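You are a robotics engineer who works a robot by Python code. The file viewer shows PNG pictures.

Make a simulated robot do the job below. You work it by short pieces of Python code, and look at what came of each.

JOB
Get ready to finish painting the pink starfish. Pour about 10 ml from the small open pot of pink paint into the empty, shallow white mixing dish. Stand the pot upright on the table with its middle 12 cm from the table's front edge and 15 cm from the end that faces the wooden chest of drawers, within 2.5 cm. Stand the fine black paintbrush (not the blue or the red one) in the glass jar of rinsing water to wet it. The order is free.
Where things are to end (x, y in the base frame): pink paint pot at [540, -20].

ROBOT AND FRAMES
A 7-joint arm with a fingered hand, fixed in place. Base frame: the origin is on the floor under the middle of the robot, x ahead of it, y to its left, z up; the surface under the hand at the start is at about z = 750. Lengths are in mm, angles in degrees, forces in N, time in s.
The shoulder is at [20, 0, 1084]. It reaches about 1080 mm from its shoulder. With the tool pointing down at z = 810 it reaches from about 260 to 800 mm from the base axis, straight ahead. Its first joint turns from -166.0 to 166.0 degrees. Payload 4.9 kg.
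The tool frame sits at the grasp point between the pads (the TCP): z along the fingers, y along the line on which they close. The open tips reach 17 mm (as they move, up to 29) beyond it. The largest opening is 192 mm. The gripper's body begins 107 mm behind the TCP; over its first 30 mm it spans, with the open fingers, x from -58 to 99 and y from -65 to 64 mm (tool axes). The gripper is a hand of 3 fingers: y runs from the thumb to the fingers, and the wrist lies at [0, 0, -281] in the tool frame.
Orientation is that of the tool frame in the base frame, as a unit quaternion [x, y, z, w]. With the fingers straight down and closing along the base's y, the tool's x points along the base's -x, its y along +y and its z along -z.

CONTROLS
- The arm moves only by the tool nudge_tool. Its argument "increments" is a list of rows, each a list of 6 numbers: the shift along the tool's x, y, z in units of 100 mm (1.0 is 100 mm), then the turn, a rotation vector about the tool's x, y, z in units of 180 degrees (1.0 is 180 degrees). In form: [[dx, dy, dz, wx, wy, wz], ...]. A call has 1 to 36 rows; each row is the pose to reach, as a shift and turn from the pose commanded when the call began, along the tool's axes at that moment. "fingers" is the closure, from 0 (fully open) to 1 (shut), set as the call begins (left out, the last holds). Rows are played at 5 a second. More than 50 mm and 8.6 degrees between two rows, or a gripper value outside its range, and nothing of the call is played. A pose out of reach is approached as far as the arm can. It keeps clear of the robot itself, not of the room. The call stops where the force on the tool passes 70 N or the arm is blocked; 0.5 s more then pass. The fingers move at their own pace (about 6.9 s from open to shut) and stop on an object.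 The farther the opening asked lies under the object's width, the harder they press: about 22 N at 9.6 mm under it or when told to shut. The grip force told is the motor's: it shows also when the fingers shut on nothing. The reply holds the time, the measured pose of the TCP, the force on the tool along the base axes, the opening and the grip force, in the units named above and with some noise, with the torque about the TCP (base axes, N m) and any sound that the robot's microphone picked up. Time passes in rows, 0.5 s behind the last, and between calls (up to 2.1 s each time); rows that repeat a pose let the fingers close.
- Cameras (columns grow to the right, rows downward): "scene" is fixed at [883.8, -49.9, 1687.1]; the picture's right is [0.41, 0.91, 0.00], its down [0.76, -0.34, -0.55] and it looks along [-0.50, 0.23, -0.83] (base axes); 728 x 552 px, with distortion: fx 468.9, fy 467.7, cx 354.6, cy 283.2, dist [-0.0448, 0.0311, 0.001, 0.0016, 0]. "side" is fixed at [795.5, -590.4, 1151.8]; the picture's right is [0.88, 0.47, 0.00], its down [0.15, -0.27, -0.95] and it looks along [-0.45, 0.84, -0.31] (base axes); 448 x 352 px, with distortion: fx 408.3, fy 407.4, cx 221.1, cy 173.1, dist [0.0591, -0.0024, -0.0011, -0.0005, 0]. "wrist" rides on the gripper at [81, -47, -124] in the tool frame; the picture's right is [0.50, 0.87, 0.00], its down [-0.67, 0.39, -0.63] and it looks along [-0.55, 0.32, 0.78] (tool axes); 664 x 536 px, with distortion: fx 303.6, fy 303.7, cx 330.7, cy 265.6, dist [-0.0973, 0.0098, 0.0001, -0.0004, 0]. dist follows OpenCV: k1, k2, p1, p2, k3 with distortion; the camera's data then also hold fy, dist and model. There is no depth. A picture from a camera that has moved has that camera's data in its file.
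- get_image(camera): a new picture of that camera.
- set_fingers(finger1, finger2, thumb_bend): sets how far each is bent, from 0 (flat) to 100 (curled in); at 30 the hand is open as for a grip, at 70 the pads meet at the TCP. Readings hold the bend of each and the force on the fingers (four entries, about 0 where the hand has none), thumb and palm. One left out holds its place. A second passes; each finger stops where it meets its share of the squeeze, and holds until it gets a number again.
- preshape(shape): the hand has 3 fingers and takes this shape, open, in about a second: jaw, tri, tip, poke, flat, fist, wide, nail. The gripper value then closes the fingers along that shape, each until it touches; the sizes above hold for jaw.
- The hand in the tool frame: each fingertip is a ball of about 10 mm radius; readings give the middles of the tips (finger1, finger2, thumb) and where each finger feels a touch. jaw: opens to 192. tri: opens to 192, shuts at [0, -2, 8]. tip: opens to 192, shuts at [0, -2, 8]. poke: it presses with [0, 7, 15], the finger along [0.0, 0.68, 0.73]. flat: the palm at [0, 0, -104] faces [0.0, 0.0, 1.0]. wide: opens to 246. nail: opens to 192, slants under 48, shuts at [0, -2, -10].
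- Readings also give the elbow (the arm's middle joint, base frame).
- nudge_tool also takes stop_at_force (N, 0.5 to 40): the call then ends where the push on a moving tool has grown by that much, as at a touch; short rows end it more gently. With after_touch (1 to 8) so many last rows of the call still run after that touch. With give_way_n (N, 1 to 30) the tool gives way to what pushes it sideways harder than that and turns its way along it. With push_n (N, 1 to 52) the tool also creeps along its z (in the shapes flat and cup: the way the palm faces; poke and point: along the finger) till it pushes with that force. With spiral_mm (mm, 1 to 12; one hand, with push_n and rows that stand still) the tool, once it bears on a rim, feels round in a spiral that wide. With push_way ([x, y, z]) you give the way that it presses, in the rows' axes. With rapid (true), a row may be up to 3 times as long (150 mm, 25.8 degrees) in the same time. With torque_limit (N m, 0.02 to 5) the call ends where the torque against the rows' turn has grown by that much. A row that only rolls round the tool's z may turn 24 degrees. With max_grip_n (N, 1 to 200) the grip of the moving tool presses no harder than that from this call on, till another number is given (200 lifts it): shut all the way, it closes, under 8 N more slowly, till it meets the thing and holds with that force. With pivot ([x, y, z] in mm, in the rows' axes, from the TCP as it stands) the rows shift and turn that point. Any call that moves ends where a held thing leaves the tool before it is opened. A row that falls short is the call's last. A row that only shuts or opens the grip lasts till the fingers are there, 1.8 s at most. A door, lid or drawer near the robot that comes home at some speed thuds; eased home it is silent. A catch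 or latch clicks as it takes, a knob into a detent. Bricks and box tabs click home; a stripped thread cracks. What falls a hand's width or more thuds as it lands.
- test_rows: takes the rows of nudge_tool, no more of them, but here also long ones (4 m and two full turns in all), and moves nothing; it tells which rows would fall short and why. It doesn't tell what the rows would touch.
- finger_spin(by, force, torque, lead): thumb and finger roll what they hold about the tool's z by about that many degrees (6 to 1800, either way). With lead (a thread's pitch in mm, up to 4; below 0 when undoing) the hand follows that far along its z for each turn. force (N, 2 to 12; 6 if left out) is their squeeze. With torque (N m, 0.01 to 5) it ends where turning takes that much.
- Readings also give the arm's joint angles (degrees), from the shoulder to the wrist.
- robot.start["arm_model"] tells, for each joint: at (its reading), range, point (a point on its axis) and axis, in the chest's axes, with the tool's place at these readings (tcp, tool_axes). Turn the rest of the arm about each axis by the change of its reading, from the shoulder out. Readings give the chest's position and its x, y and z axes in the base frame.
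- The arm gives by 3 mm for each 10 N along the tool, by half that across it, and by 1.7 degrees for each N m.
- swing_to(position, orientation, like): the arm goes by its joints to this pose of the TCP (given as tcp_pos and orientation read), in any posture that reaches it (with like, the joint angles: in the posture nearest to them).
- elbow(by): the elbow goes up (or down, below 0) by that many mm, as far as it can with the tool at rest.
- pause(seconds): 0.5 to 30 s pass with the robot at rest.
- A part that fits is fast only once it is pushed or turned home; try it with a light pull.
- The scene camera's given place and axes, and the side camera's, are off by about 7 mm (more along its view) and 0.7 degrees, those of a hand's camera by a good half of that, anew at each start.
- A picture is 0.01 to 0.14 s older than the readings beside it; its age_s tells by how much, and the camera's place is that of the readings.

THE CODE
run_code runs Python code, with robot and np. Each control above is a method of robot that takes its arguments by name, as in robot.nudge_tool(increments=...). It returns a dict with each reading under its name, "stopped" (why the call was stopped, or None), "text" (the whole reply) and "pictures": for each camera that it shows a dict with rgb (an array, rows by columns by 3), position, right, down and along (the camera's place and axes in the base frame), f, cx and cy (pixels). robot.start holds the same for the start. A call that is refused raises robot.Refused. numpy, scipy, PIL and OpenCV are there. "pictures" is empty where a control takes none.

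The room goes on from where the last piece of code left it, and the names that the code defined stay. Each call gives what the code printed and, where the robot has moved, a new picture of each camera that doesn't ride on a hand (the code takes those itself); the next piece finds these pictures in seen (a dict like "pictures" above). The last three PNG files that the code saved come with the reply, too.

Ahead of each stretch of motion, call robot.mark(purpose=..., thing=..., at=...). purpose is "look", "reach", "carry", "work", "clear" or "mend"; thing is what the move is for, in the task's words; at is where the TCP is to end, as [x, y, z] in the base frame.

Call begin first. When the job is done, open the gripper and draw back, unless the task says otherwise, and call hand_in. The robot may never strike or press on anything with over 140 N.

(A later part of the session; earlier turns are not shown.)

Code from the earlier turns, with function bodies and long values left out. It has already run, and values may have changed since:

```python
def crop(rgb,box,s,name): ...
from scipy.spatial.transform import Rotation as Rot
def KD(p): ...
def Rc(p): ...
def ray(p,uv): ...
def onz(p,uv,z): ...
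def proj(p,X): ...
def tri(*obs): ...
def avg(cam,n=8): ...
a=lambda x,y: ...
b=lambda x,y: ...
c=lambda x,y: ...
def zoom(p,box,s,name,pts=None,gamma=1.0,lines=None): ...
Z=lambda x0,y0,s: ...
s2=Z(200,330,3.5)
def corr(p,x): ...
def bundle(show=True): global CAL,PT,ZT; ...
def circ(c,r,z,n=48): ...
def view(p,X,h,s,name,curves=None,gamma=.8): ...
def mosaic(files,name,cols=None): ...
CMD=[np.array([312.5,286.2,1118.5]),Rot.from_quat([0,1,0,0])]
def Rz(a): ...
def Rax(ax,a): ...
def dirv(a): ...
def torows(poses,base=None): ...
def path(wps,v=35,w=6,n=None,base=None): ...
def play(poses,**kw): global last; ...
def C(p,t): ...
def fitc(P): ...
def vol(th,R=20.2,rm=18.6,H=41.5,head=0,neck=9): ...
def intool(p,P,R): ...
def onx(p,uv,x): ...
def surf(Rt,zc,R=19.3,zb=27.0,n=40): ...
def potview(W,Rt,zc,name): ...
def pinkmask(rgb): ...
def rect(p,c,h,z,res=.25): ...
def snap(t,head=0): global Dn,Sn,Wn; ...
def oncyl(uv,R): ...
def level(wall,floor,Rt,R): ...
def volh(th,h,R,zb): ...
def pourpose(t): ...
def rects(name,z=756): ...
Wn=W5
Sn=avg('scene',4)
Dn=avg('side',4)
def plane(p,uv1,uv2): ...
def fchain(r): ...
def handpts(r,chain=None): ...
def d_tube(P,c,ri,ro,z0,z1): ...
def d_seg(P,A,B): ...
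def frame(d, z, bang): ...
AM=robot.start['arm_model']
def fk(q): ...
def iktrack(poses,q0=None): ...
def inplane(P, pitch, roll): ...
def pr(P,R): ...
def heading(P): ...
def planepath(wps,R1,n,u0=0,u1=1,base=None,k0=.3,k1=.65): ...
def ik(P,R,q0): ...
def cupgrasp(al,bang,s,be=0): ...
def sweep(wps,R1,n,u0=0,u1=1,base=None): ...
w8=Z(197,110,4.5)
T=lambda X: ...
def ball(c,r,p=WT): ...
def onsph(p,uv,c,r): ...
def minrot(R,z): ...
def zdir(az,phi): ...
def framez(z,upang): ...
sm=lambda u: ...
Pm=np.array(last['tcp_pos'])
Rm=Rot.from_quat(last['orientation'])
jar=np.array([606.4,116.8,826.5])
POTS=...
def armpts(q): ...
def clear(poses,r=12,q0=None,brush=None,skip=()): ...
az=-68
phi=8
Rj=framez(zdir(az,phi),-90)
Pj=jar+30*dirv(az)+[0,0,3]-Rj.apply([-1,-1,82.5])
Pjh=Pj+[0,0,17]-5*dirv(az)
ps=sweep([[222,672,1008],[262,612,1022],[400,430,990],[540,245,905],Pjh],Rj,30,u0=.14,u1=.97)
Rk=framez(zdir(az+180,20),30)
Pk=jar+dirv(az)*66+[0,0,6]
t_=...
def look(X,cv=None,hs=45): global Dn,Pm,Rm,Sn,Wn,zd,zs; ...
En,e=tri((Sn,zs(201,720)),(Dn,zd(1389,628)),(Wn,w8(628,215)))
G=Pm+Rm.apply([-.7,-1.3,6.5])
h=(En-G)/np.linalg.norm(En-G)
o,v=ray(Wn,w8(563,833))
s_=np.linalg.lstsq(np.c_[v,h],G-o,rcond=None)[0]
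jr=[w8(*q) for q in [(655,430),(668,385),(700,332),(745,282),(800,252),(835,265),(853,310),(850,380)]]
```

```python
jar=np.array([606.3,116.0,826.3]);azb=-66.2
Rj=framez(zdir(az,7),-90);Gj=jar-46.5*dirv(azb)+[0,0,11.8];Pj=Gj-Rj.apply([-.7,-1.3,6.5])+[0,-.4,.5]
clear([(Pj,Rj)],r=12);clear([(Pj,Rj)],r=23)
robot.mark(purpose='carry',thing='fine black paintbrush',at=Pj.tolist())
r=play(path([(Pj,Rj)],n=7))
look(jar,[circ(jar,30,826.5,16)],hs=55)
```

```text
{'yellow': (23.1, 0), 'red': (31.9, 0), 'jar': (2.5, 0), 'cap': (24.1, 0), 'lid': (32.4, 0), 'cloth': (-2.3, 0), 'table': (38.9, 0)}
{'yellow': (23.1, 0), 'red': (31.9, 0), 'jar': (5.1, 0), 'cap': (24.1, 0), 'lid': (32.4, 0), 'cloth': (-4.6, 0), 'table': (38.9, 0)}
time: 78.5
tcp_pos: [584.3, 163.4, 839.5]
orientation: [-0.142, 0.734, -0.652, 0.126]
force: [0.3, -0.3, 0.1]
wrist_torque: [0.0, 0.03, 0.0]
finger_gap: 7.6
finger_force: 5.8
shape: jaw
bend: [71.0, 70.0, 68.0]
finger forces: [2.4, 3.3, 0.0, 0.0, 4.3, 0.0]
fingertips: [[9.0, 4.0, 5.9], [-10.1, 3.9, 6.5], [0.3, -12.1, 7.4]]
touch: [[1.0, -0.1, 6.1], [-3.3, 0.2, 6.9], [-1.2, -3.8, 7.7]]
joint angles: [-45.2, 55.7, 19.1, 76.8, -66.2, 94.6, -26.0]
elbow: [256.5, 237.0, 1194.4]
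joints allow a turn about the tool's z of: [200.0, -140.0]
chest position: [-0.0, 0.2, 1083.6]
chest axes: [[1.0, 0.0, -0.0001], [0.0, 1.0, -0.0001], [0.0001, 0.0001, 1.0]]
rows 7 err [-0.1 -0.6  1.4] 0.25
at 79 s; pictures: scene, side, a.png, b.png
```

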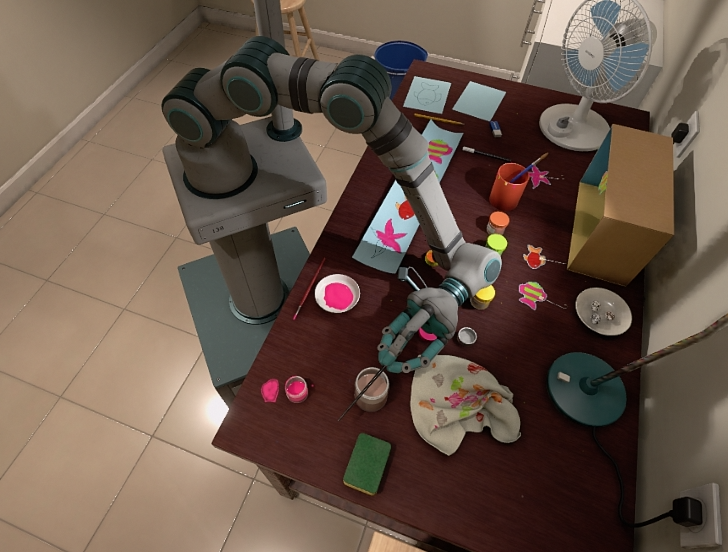

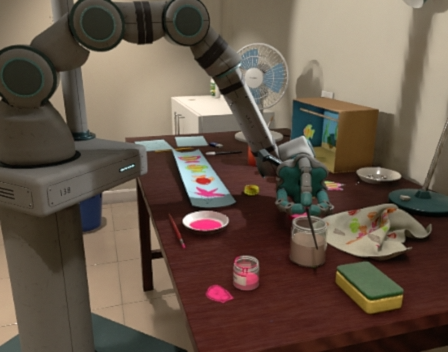

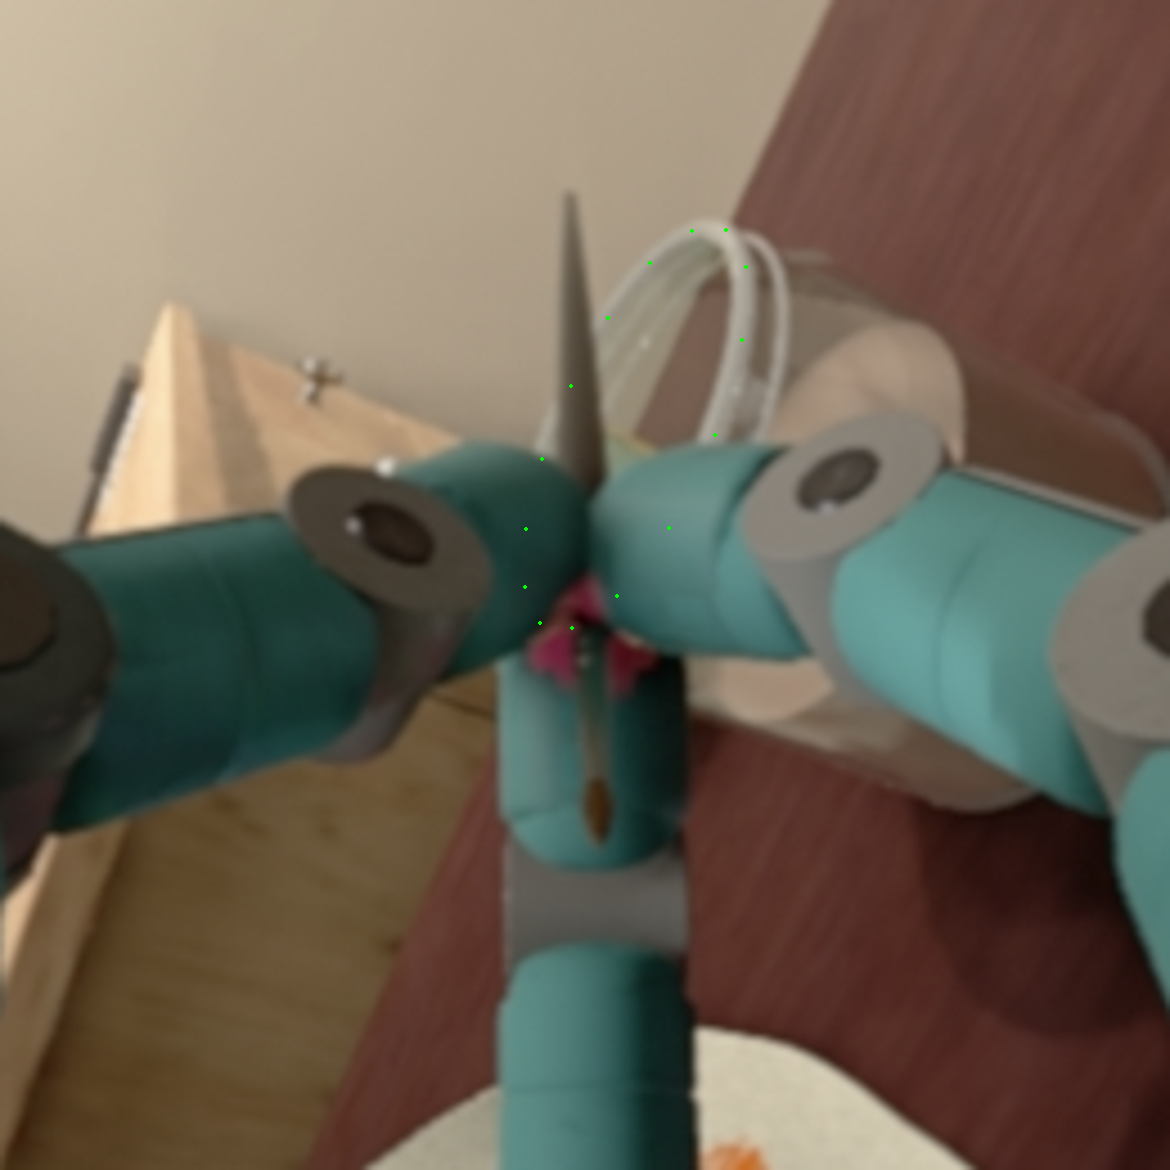

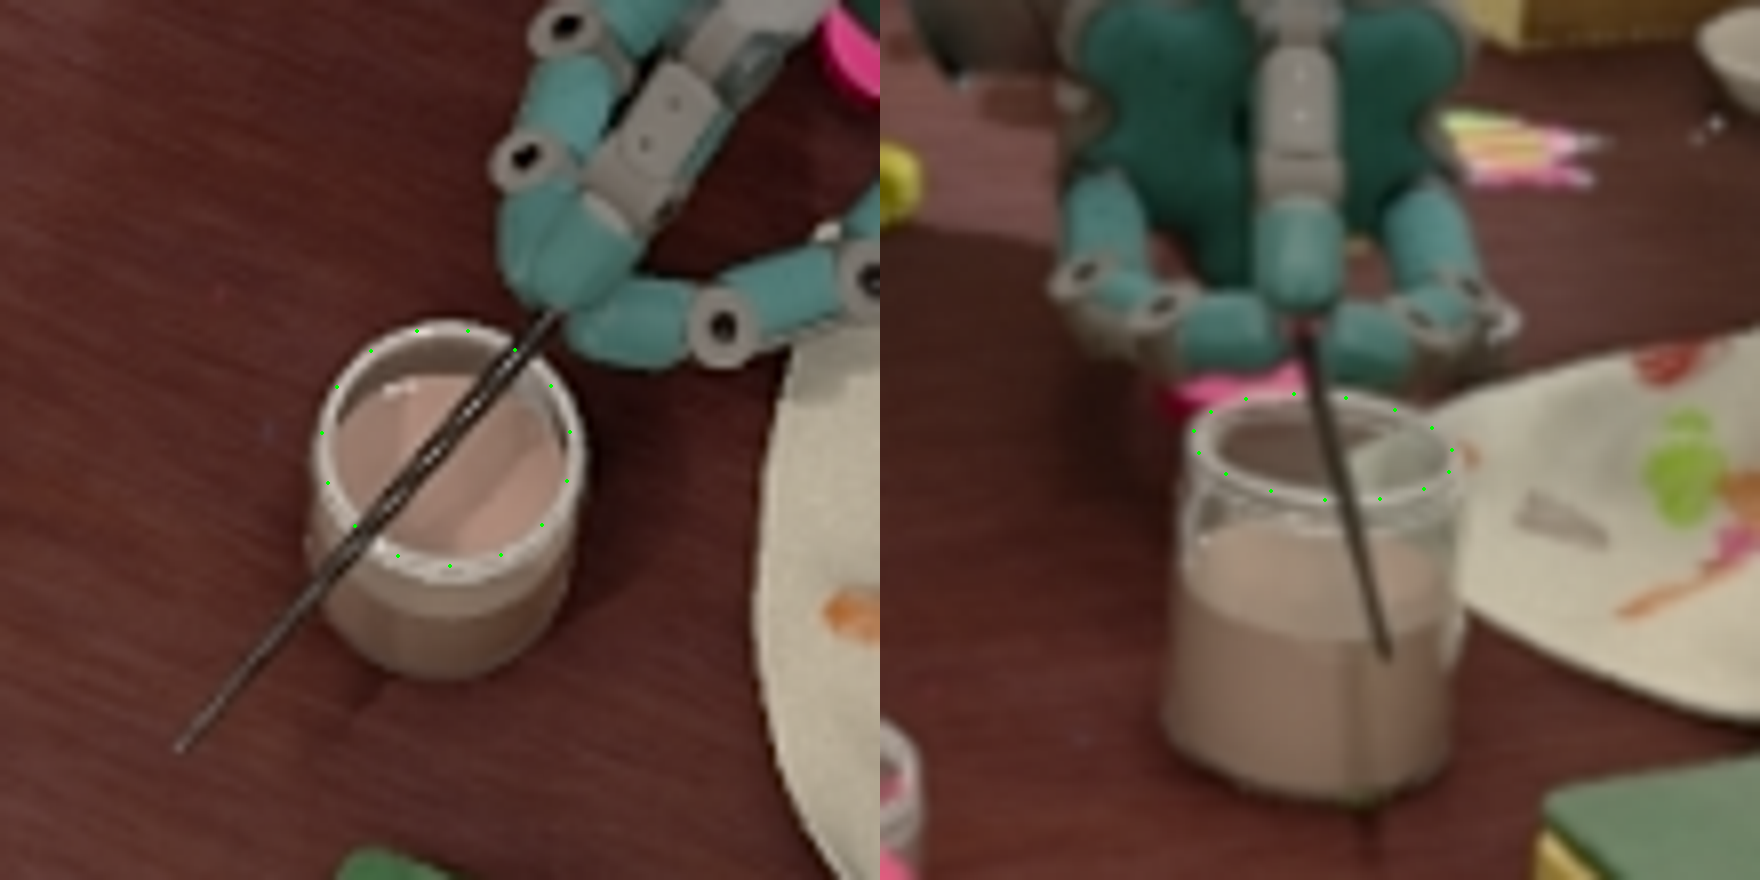

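```python
robot.mark(purpose='clear',thing='fine black paintbrush',at=(Pj+[0,0,-2]).tolist())
r=play([(Pj+[0,0,k],Rj) for k in (-1,-2,-2)],fingers=0.86)
look(jar,[circ(jar,30,826.5,16)],hs=55)
```

```text
time: 79.6
tcp_pos: [584.8, 163.9, 837.4]
orientation: [-0.142, 0.734, -0.652, 0.126]
force: [-0.6, 0.3, 0.3]
wrist_torque: [-0.02, 0.0, -0.01]
finger_gap: 25.7
finger_force: 0.1
shape: jaw
bend: [65.0, 65.0, 65.0]
finger forces: [0.0, 0.0, 0.0, 0.0, 0.0, 0.0]
fingertips: [[18.4, 9.7, 6.7], [-20.4, 11.4, 8.1], [-0.1, -22.4, 8.7]]
joint angles: [-45.2, 55.8, 19.2, 76.7, -66.2, 94.5, -25.9]
elbow: [256.8, 237.0, 1193.1]
joints allow a turn about the tool's z of: [200.0, -140.0]
chest position: [-0.0, 0.2, 1083.6]
chest axes: [[1.0, 0.0, -0.0001], [0.0, 1.0, -0.0001], [0.0001, 0.0001, 1.0]]
rows 3 err [ 0.4 -0.1  1.3] 0.25
at 80 s; pictures: scene, side, a.png, b.png
```

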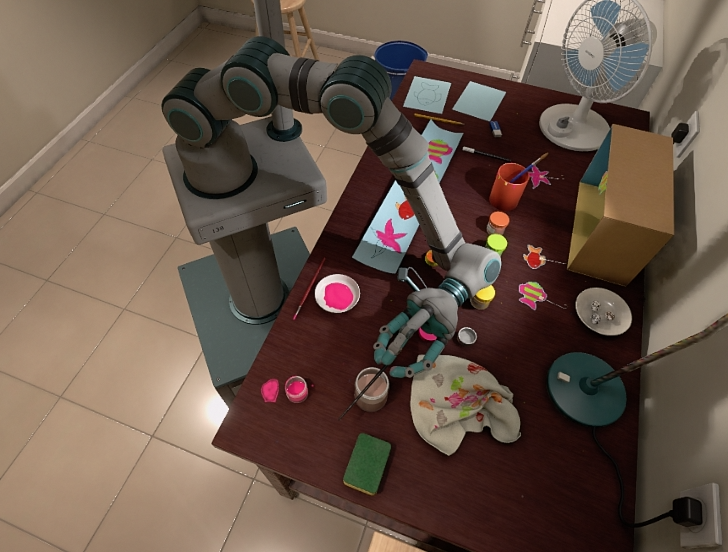

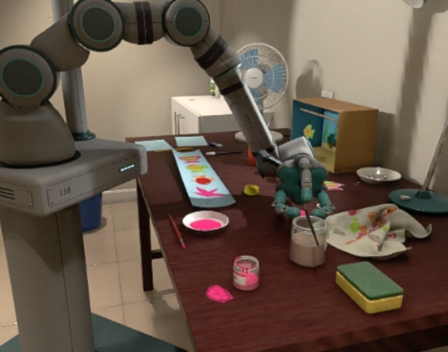

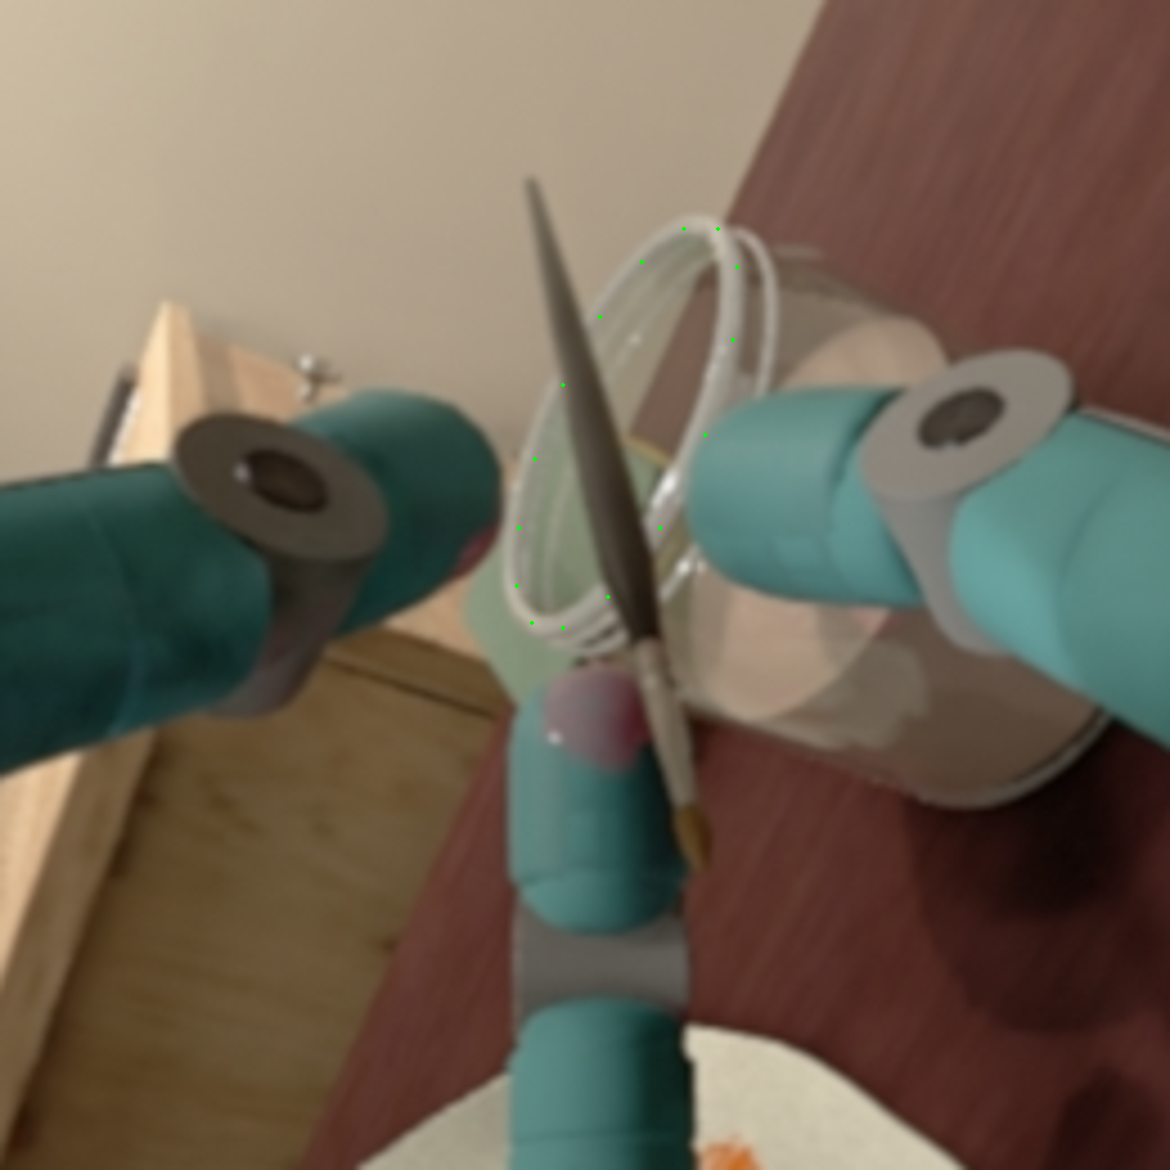

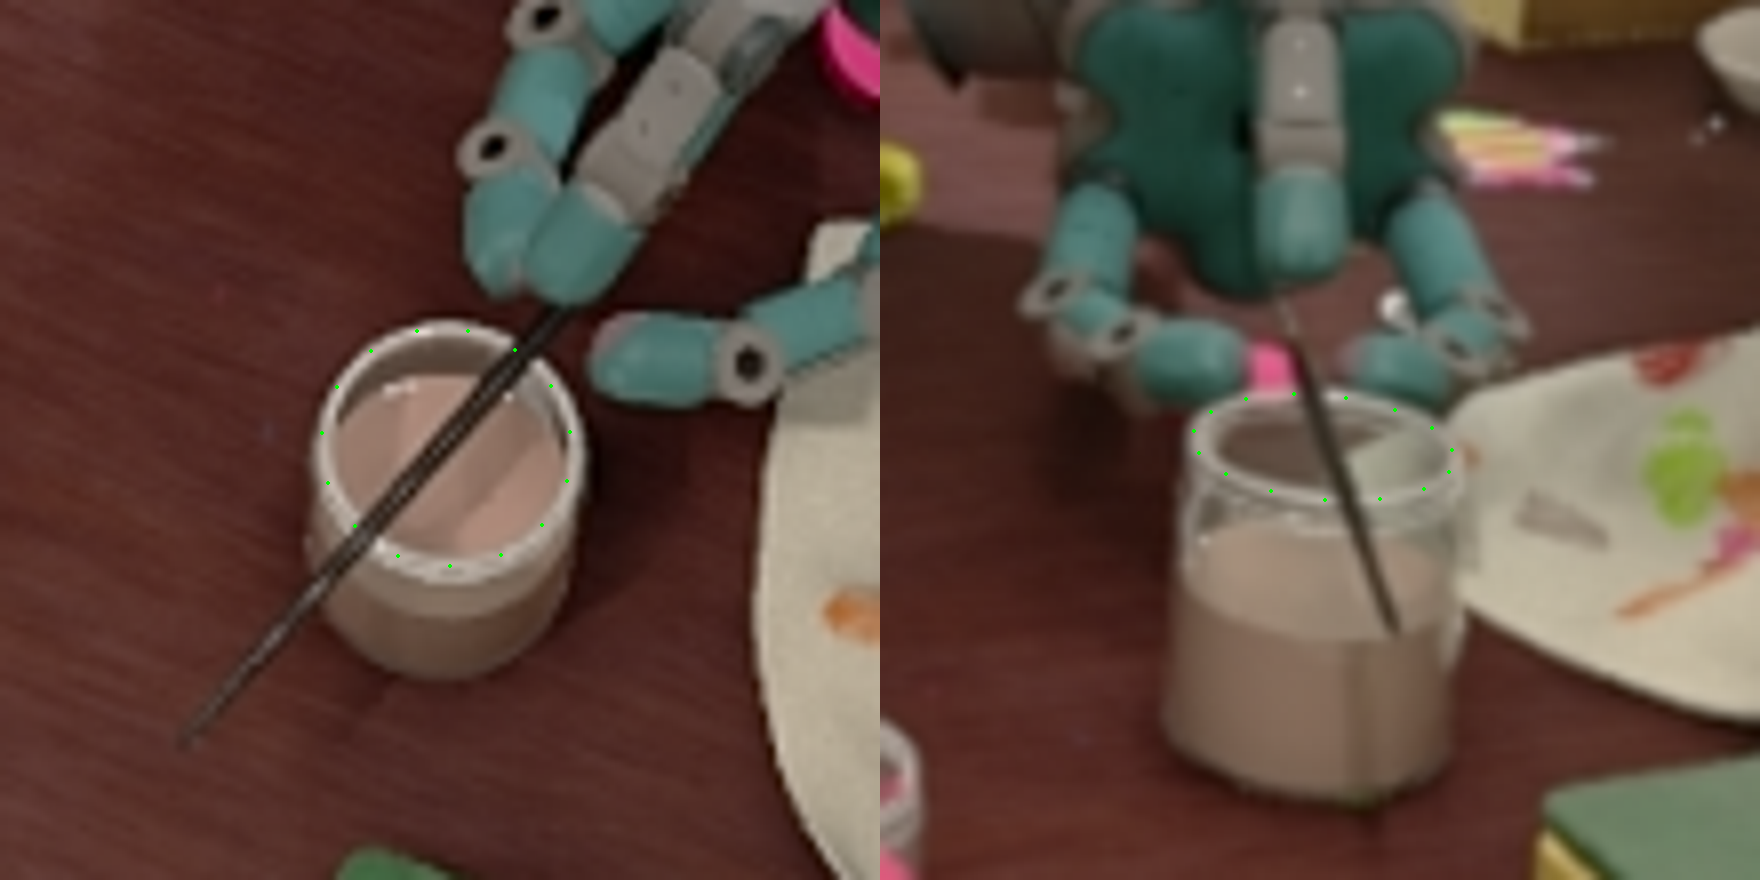

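```python
Wq=avg('wrist',6);print('change',np.abs(Wq['rgb']-Wn['rgb'])[140:310,305:360].max(),np.abs(Wq['rgb']-Wn['rgb'])[140:310,305:360].mean())
En,e=tri((Sn,zs(181,747)),(Dn,zd(1397,635)),(Wn,w8(531,176)));print(En,e)
En2,e=tri((Sn,zs(181,747)),(Dn,zd(1397,635)));print(En2,e)
Tn=onz(Wn,w8(700,870),830);print(Tn,np.linalg.norm(Tn-En),onz(Sn,zs(560,315),829.5),onz(Dn,zd(1297,350),829.5),onz(Wn,w8(646,640),830))
h=En-Tn;h[2]=0;h/=np.linalg.norm(h);azb=np.degrees(np.arctan2(h[1],h[0]));print(azb,(En-jar)@h,np.cross(h,En-jar)[2])
G2=En-43*h;G2[2]=829
Rk=framez(zdir(azb+180,15),30);CHK=np.array([-.5,-.8,6.8]);Pk=G2-Rk.apply(CHK);print(Pk)
P0_,R0_=CMD;axo=np.cross(R0_.apply([0,0,1]),[0,0,-1]);Rend=Rax(axo,158)*R0_;e_=(Rend.inv()*Rk).as_rotvec();print(np.degrees(e_))
n=36;ps=[]
u_=np.linspace(0,1,1001);vel=sm(np.minimum(u_,1-u_)/.25);sv=np.cumsum(vel)/vel.sum()
for i in range(n):
    u=(i+1)/n;s=np.interp((u-.06)/.88,u_,sv);s2_=sm((u-.14)/.72);up=55*sm(u/.27)*sm((1-u)/.27)
    ps.append((P0_+(Pk-P0_)*s2_+[0,0,up],Rax(axo,158*s)*R0_*Rot.from_rotvec(e_*s)))
print(max(np.degrees((ps[i][1].inv()*ps[i+1][1]).magnitude()) for i in range(n-1)))
Q=clear(ps,r=28);print(Q[2::3].round())
H=handpts(27);print([int((d_seg(P+R.apply(H[:,:3]),Tn,En)-H[:,3]-3).min()) for P,R in ps])
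print(robot.test_rows(increments=torows(ps))['text'])
```

```text
change 2.3333333333333286 0.5699049316696376
[647.8  27.4 829.5] [1.1, 1.2, 1.4]
[647.8  28.7 827.9] [0.4, 0.4]
[572.2 193.1 830. ] 182.18075507126042 [588.7 155.2 829.5] [585.6 162.6 829.5] [586.1 161.8 830. ]
-65.48678652065388 97.86246049431914 1.0199167523899462
[633.   60.9 831.6]
[ 1.3  2.2 59.3]
7.053462707179992
{'yellow': (22.7, 0), 'red': (31.6, 0), 'jar': (7.0, 0), 'pink': (28.4, 35), 'cap': (23.7, 0), 'lid': (32.0, 0), 'cloth': (-6.1, 0), 'sponge': (13.0, 35), 'table': (38.5, 0)}
[[-45.  54.  19.  78. -66.  95. -26.]
 [-45.  48.  19.  81. -64.  92. -27.]
 [-43.  38.  18.  87. -58.  81. -27.]
 [-38.  29.  17.  91. -46.  67. -31.]
 [-30.  25.  14.  91. -29.  57. -43.]
 [-19.  26.  11.  86.  -5.  57. -60.]
 [ -8.  33.   8.  77.  16.  67. -74.]
 [  1.  45.   6.  65.  32.  83. -78.]
 [  8.  60.   2.  51.  45. 100. -74.]
 [ 11.  76.  -1.  37.  56. 112. -67.]
 [ 12.  85.  -7.  35.  59. 115. -65.]
 [ 12.  89. -11.  35.  59. 115. -65.]]
[10, 9, 9, 12, 17, 23, 28, 32, 34, 34, 33, 33, 33, 33, 34, 35, 36, 38, 40, 37, 35, 34, 33, 32, 31, 31, 31, 28, 24, 19, 14, 10, 9, 10, 12, 13]
every row is in reach
fingertips at the last pose, as now bent (base frame): [[627.0, 72.0, 851.0], [649.0, 73.0, 819.0], [613.0, 57.0, 819.0]]
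at 80 s; pictures: scene, side
```

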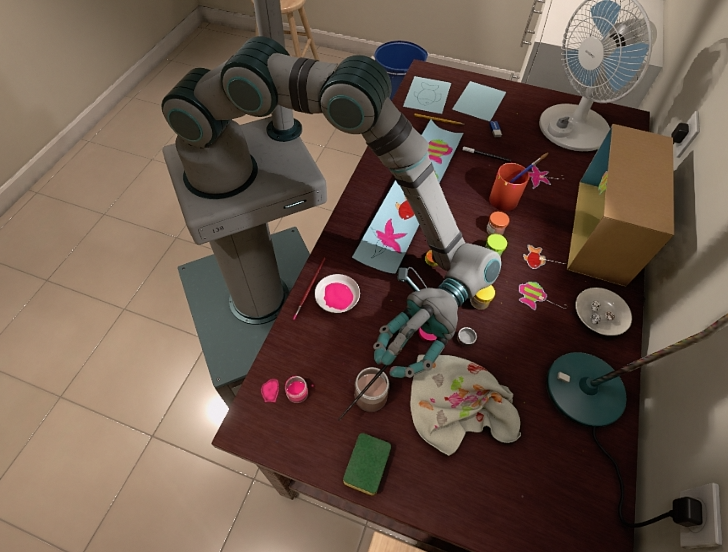

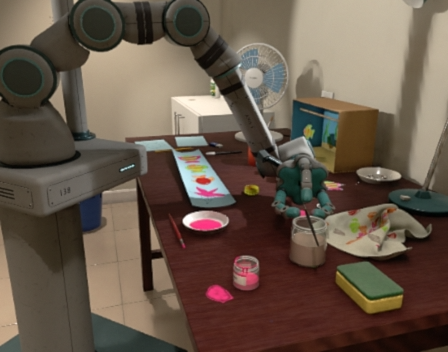

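```python
print(tri((Sn,s2(612,706)),(Wn,w8(170,300))),[onz(Sn,s2(612,706),z) for z in (600,750,900)])
Rk=framez(zdir(azb+180-2,21),30);Pk=G2-Rk.apply(CHK)
def overtop(n=34):
    Rend=Rax(axo,152)*R0_;e_=(Rend.inv()*Rk).as_rotvec();ps=[]
    for i in range(n):
        u=(i+1)/n;s=np.interp((u-.06)/.88,u_,sv);s2_=sm((u-.14)/.72);up=55*sm(u/.27)*sm((1-u)/.27)
        ps.append((P0_+(Pk-P0_)*s2_+[0,0,up],Rax(axo,152*s)*R0_*Rot.from_rotvec(e_*s)))
    return ps
ps=overtop();Q=clear(ps,r=28);print(Q[-1]);A_=armpts(Q[-1]);print(A_)
H=handpts(27);print([int((d_seg(P+R.apply(H[:,:3]),Tn,En)-H[:,3]-3).min()) for P,R in ps])
print(robot.test_rows(increments=torows(ps))['text'])
zoom(Wn,(0,0,664,536),1.8,'a.png',pts=proj(Wn,A_[:5,:3]))
```

```text
(array([823.1, -18.3, 880.2]), [30.6, 30.6]) [array([828.3,  26.4, 600. ]), array([836.1,  15. , 750. ]), array([843.9,   3.5, 900. ])]
{'yellow': (22.9, 0), 'red': (31.7, 0), 'jar': (7.0, 0), 'pink': (29.4, 33), 'cap': (23.9, 0), 'lid': (32.2, 0), 'cloth': (-5.9, 0), 'sponge': (20.0, 33), 'table': (38.7, 0)}
[ 11.2  76.5   0.6  38.2  54.9 108.4 -67.6]
[[ 729.6 -185.4  927.1   50. ]
 [ 740.1 -174.   944.1   50. ]
 [ 751.4 -161.6  962.6   50. ]
 [ 760.5 -151.7  977.4   50. ]
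 [ 767.8 -143.7  989.2   50. ]
 [ 738.8 -142.6  995.5   44. ]
 [ 713.4 -137.6 1007.8   44. ]
 [ 675.3 -130.  1026.2   44. ]
 [ 637.2 -122.4 1044.6   44. ]]
[9, 9, 9, 13, 19, 25, 30, 33, 34, 33, 33, 32, 33, 33, 34, 36, 37, 39, 38, 36, 35, 34, 33, 32, 32, 30, 26, 21, 16, 11, 10, 10, 12, 12]
every row is in reach
fingertips at the last pose, as now bent (base frame): [[626.0, 74.0, 850.0], [649.0, 71.0, 819.0], [613.0, 56.0, 819.0]]
at 80 s; pictures: scene, side, a.png
```

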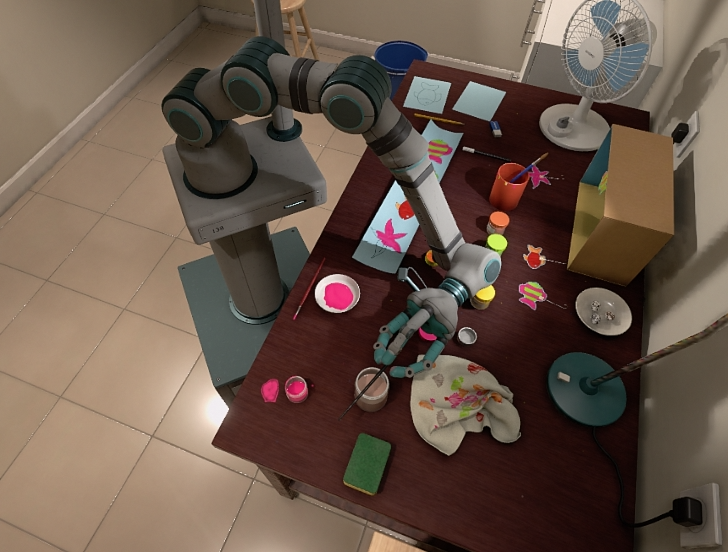

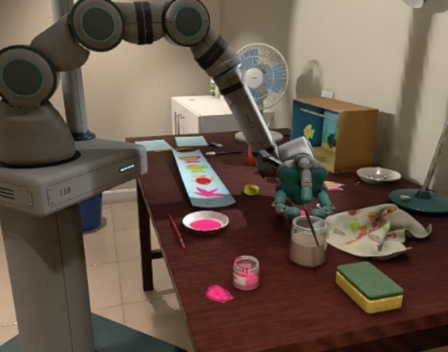

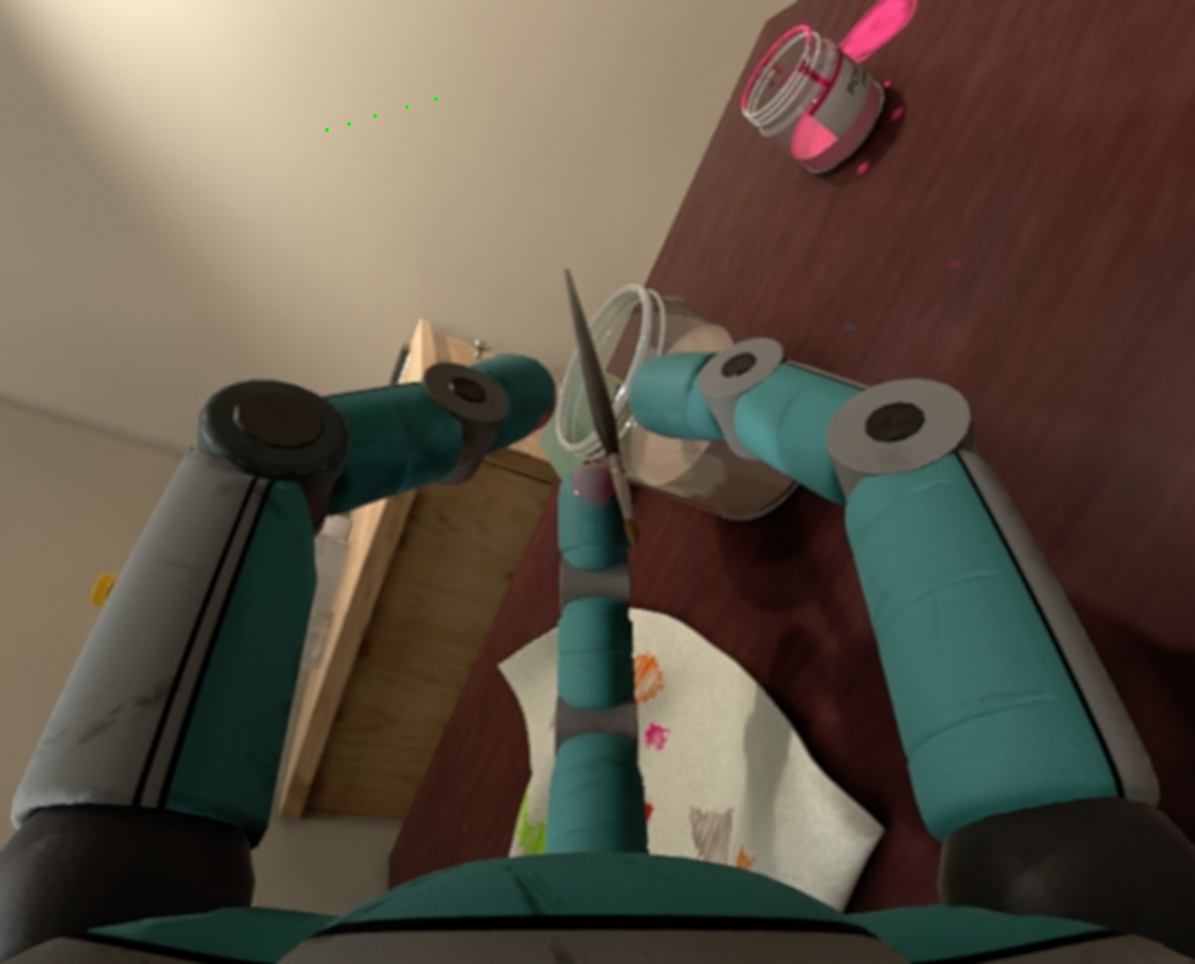

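```python
robot.mark(purpose='reach',thing='fine black paintbrush',at=Pk.tolist())
r=play(ps,fingers=0.81)
look(G2,[[En,Tn,G2]],hs=55)
print(T(G2),T(En))
```

```text
time: 86.7
tcp_pos: [631.7, 61.6, 831.2]
orientation: [0.267, 0.78, 0.425, -0.373]
force: [-0.3, 0.7, -0.1]
wrist_torque: [-0.01, 0.05, -0.01]
finger_gap: 36.2
finger_force: 0.1
shape: jaw
bend: [63.0, 63.0, 63.0]
finger forces: [0.0, 0.0, 0.1, 0.1, 0.1, 0.0]
fingertips: [[24.8, 14.4, 7.1], [-23.8, 13.9, 8.3], [0.0, -28.8, 8.2]]
joint angles: [11.2, 75.8, 1.8, 37.8, 54.9, 108.3, -67.5]
elbow: [373.7, -70.5, 1127.6]
joints allow a turn about the tool's z of: [240.0, -100.0]
chest position: [-0.0, 0.1, 1083.6]
chest axes: [[1.0, 0.0, -0.0001], [0.0, 1.0, 0.0], [0.0001, 0.0, 1.0]]
rows 34 err [-1.   0.5 -1. ] 0.28
[-0.3  0.2  5.6] [-14.1  -5.9 -34.6]
at 87 s; pictures: scene, side, a.png, b.png
```

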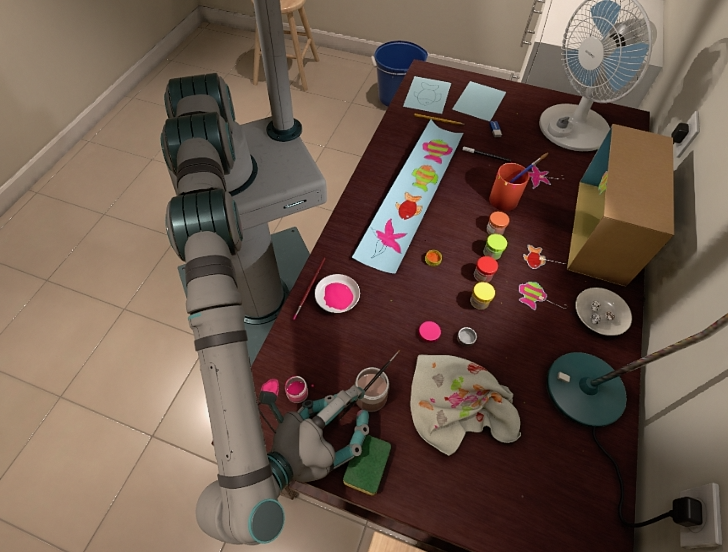

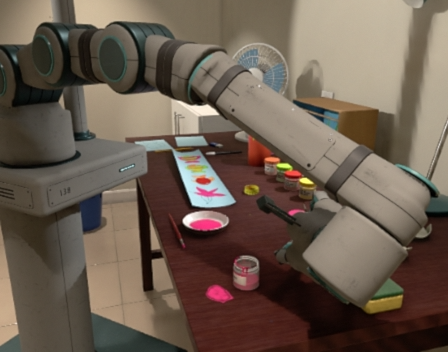

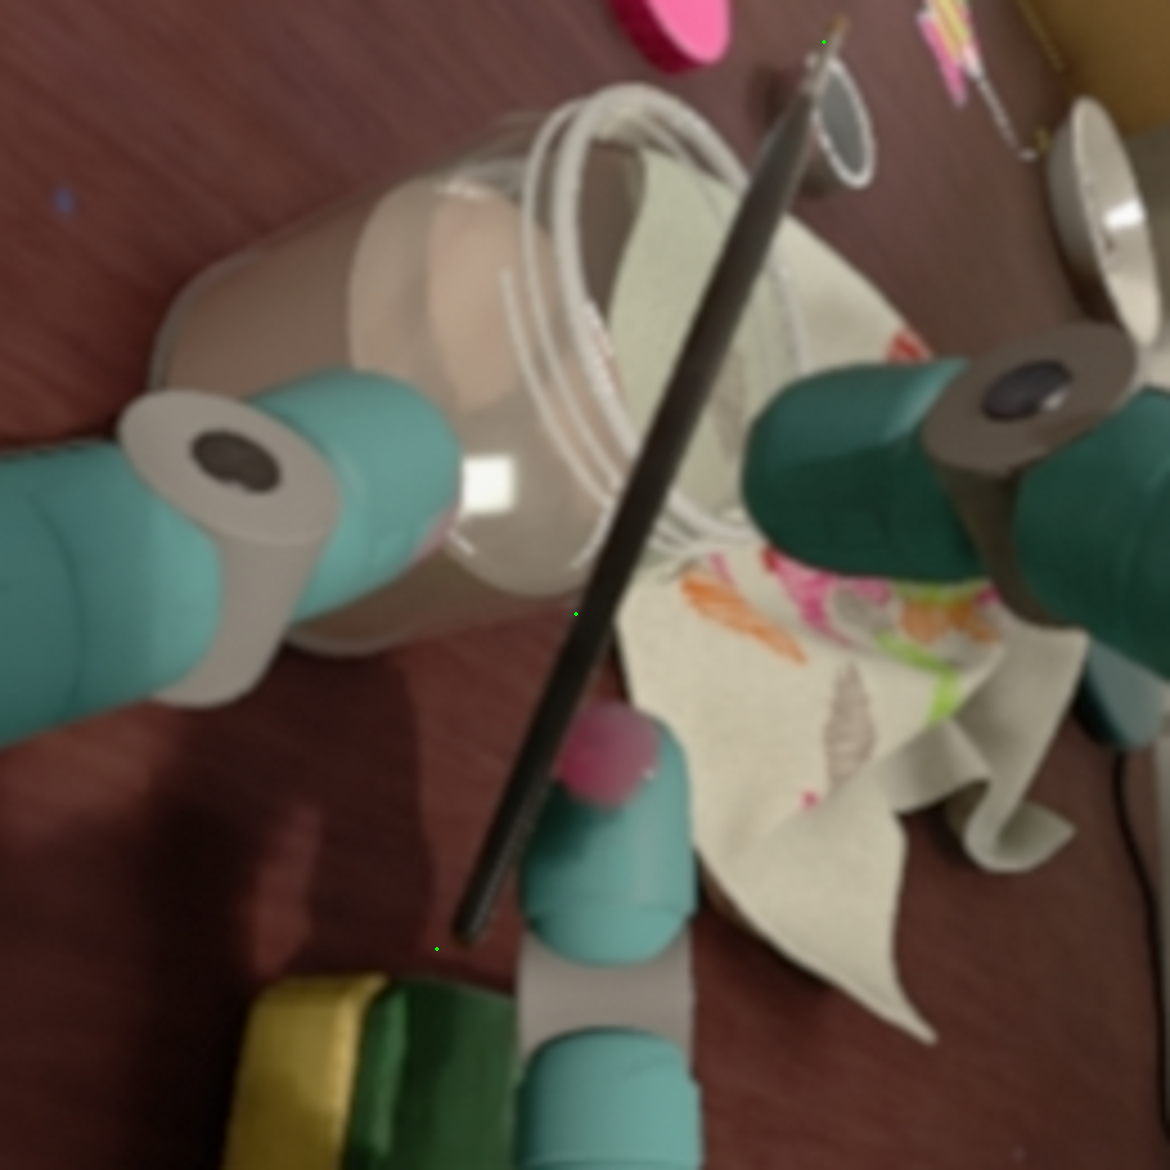

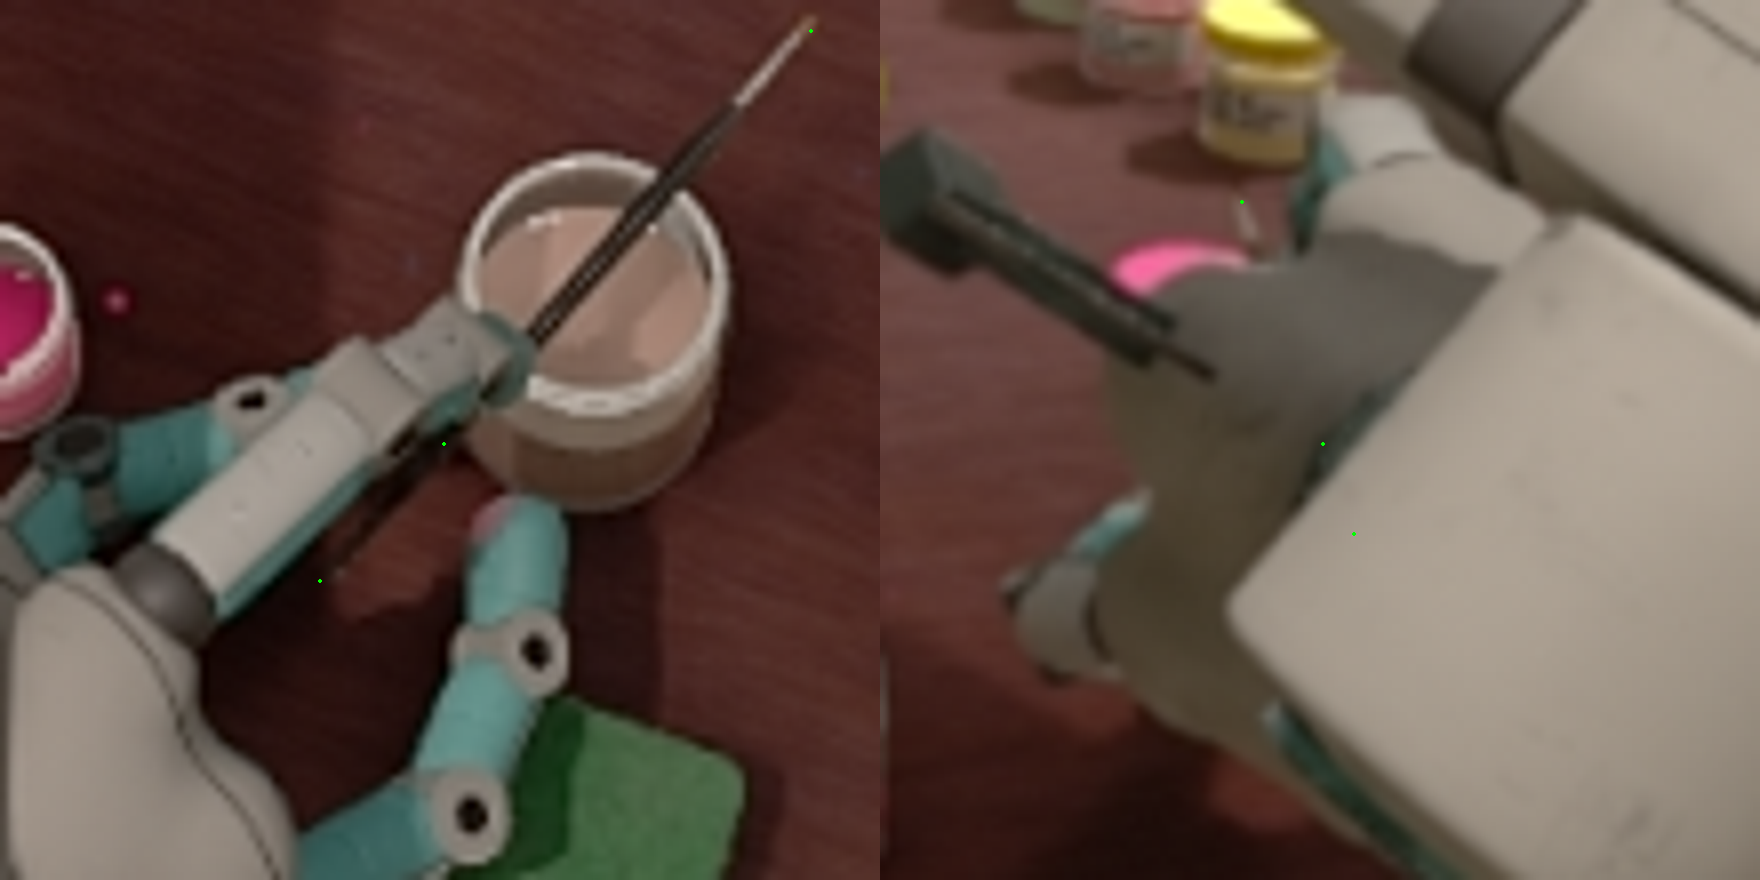

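```python
Pk2=CMD[0]+[.6,.3,2.2]
r=play([((CMD[0]+Pk2)/2,Rk)]+[(Pk2,Rk)]*6,fingers=1.0,max_grip_n=8)
look(G2,[[En,Tn,G2]],hs=55)
```

```text
time: 88.6
tcp_pos: [633.4, 61.8, 834.9]
orientation: [0.267, 0.78, 0.426, -0.373]
force: [0.5, -0.4, 0.6]
mean force: [-0.14, 0.16, 0.08]
wrist_torque: [0.06, -0.02, -0.01]
finger_gap: 1.1
finger_force: 8.5
shape: jaw
bend: [70.0, 70.0, 70.0]
finger forces: [8.3, 7.3, 0.1, 0.0, 7.3, 0.1]
fingertips: [[10.1, 4.8, 6.6], [-9.5, 4.7, 7.2], [1.0, -7.7, 6.9]]
touch: [[3.6, 3.3, 9.9], [-3.5, 2.1, 5.9], [0.2, -1.4, 7.1]]
joint angles: [11.2, 75.5, 1.8, 37.9, 54.9, 108.3, -67.4]
elbow: [375.1, -70.2, 1130.5]
joints allow a turn about the tool's z of: [240.0, -100.0]
chest position: [-0.0, 0.1, 1083.6]
chest axes: [[1.0, 0.0, -0.0001], [0.0, 1.0, 0.0], [0.0001, 0.0, 1.0]]
rows 7 err [0.1 0.4 0.5] 0.26
at 89 s; pictures: scene, side, a.png, b.png
```

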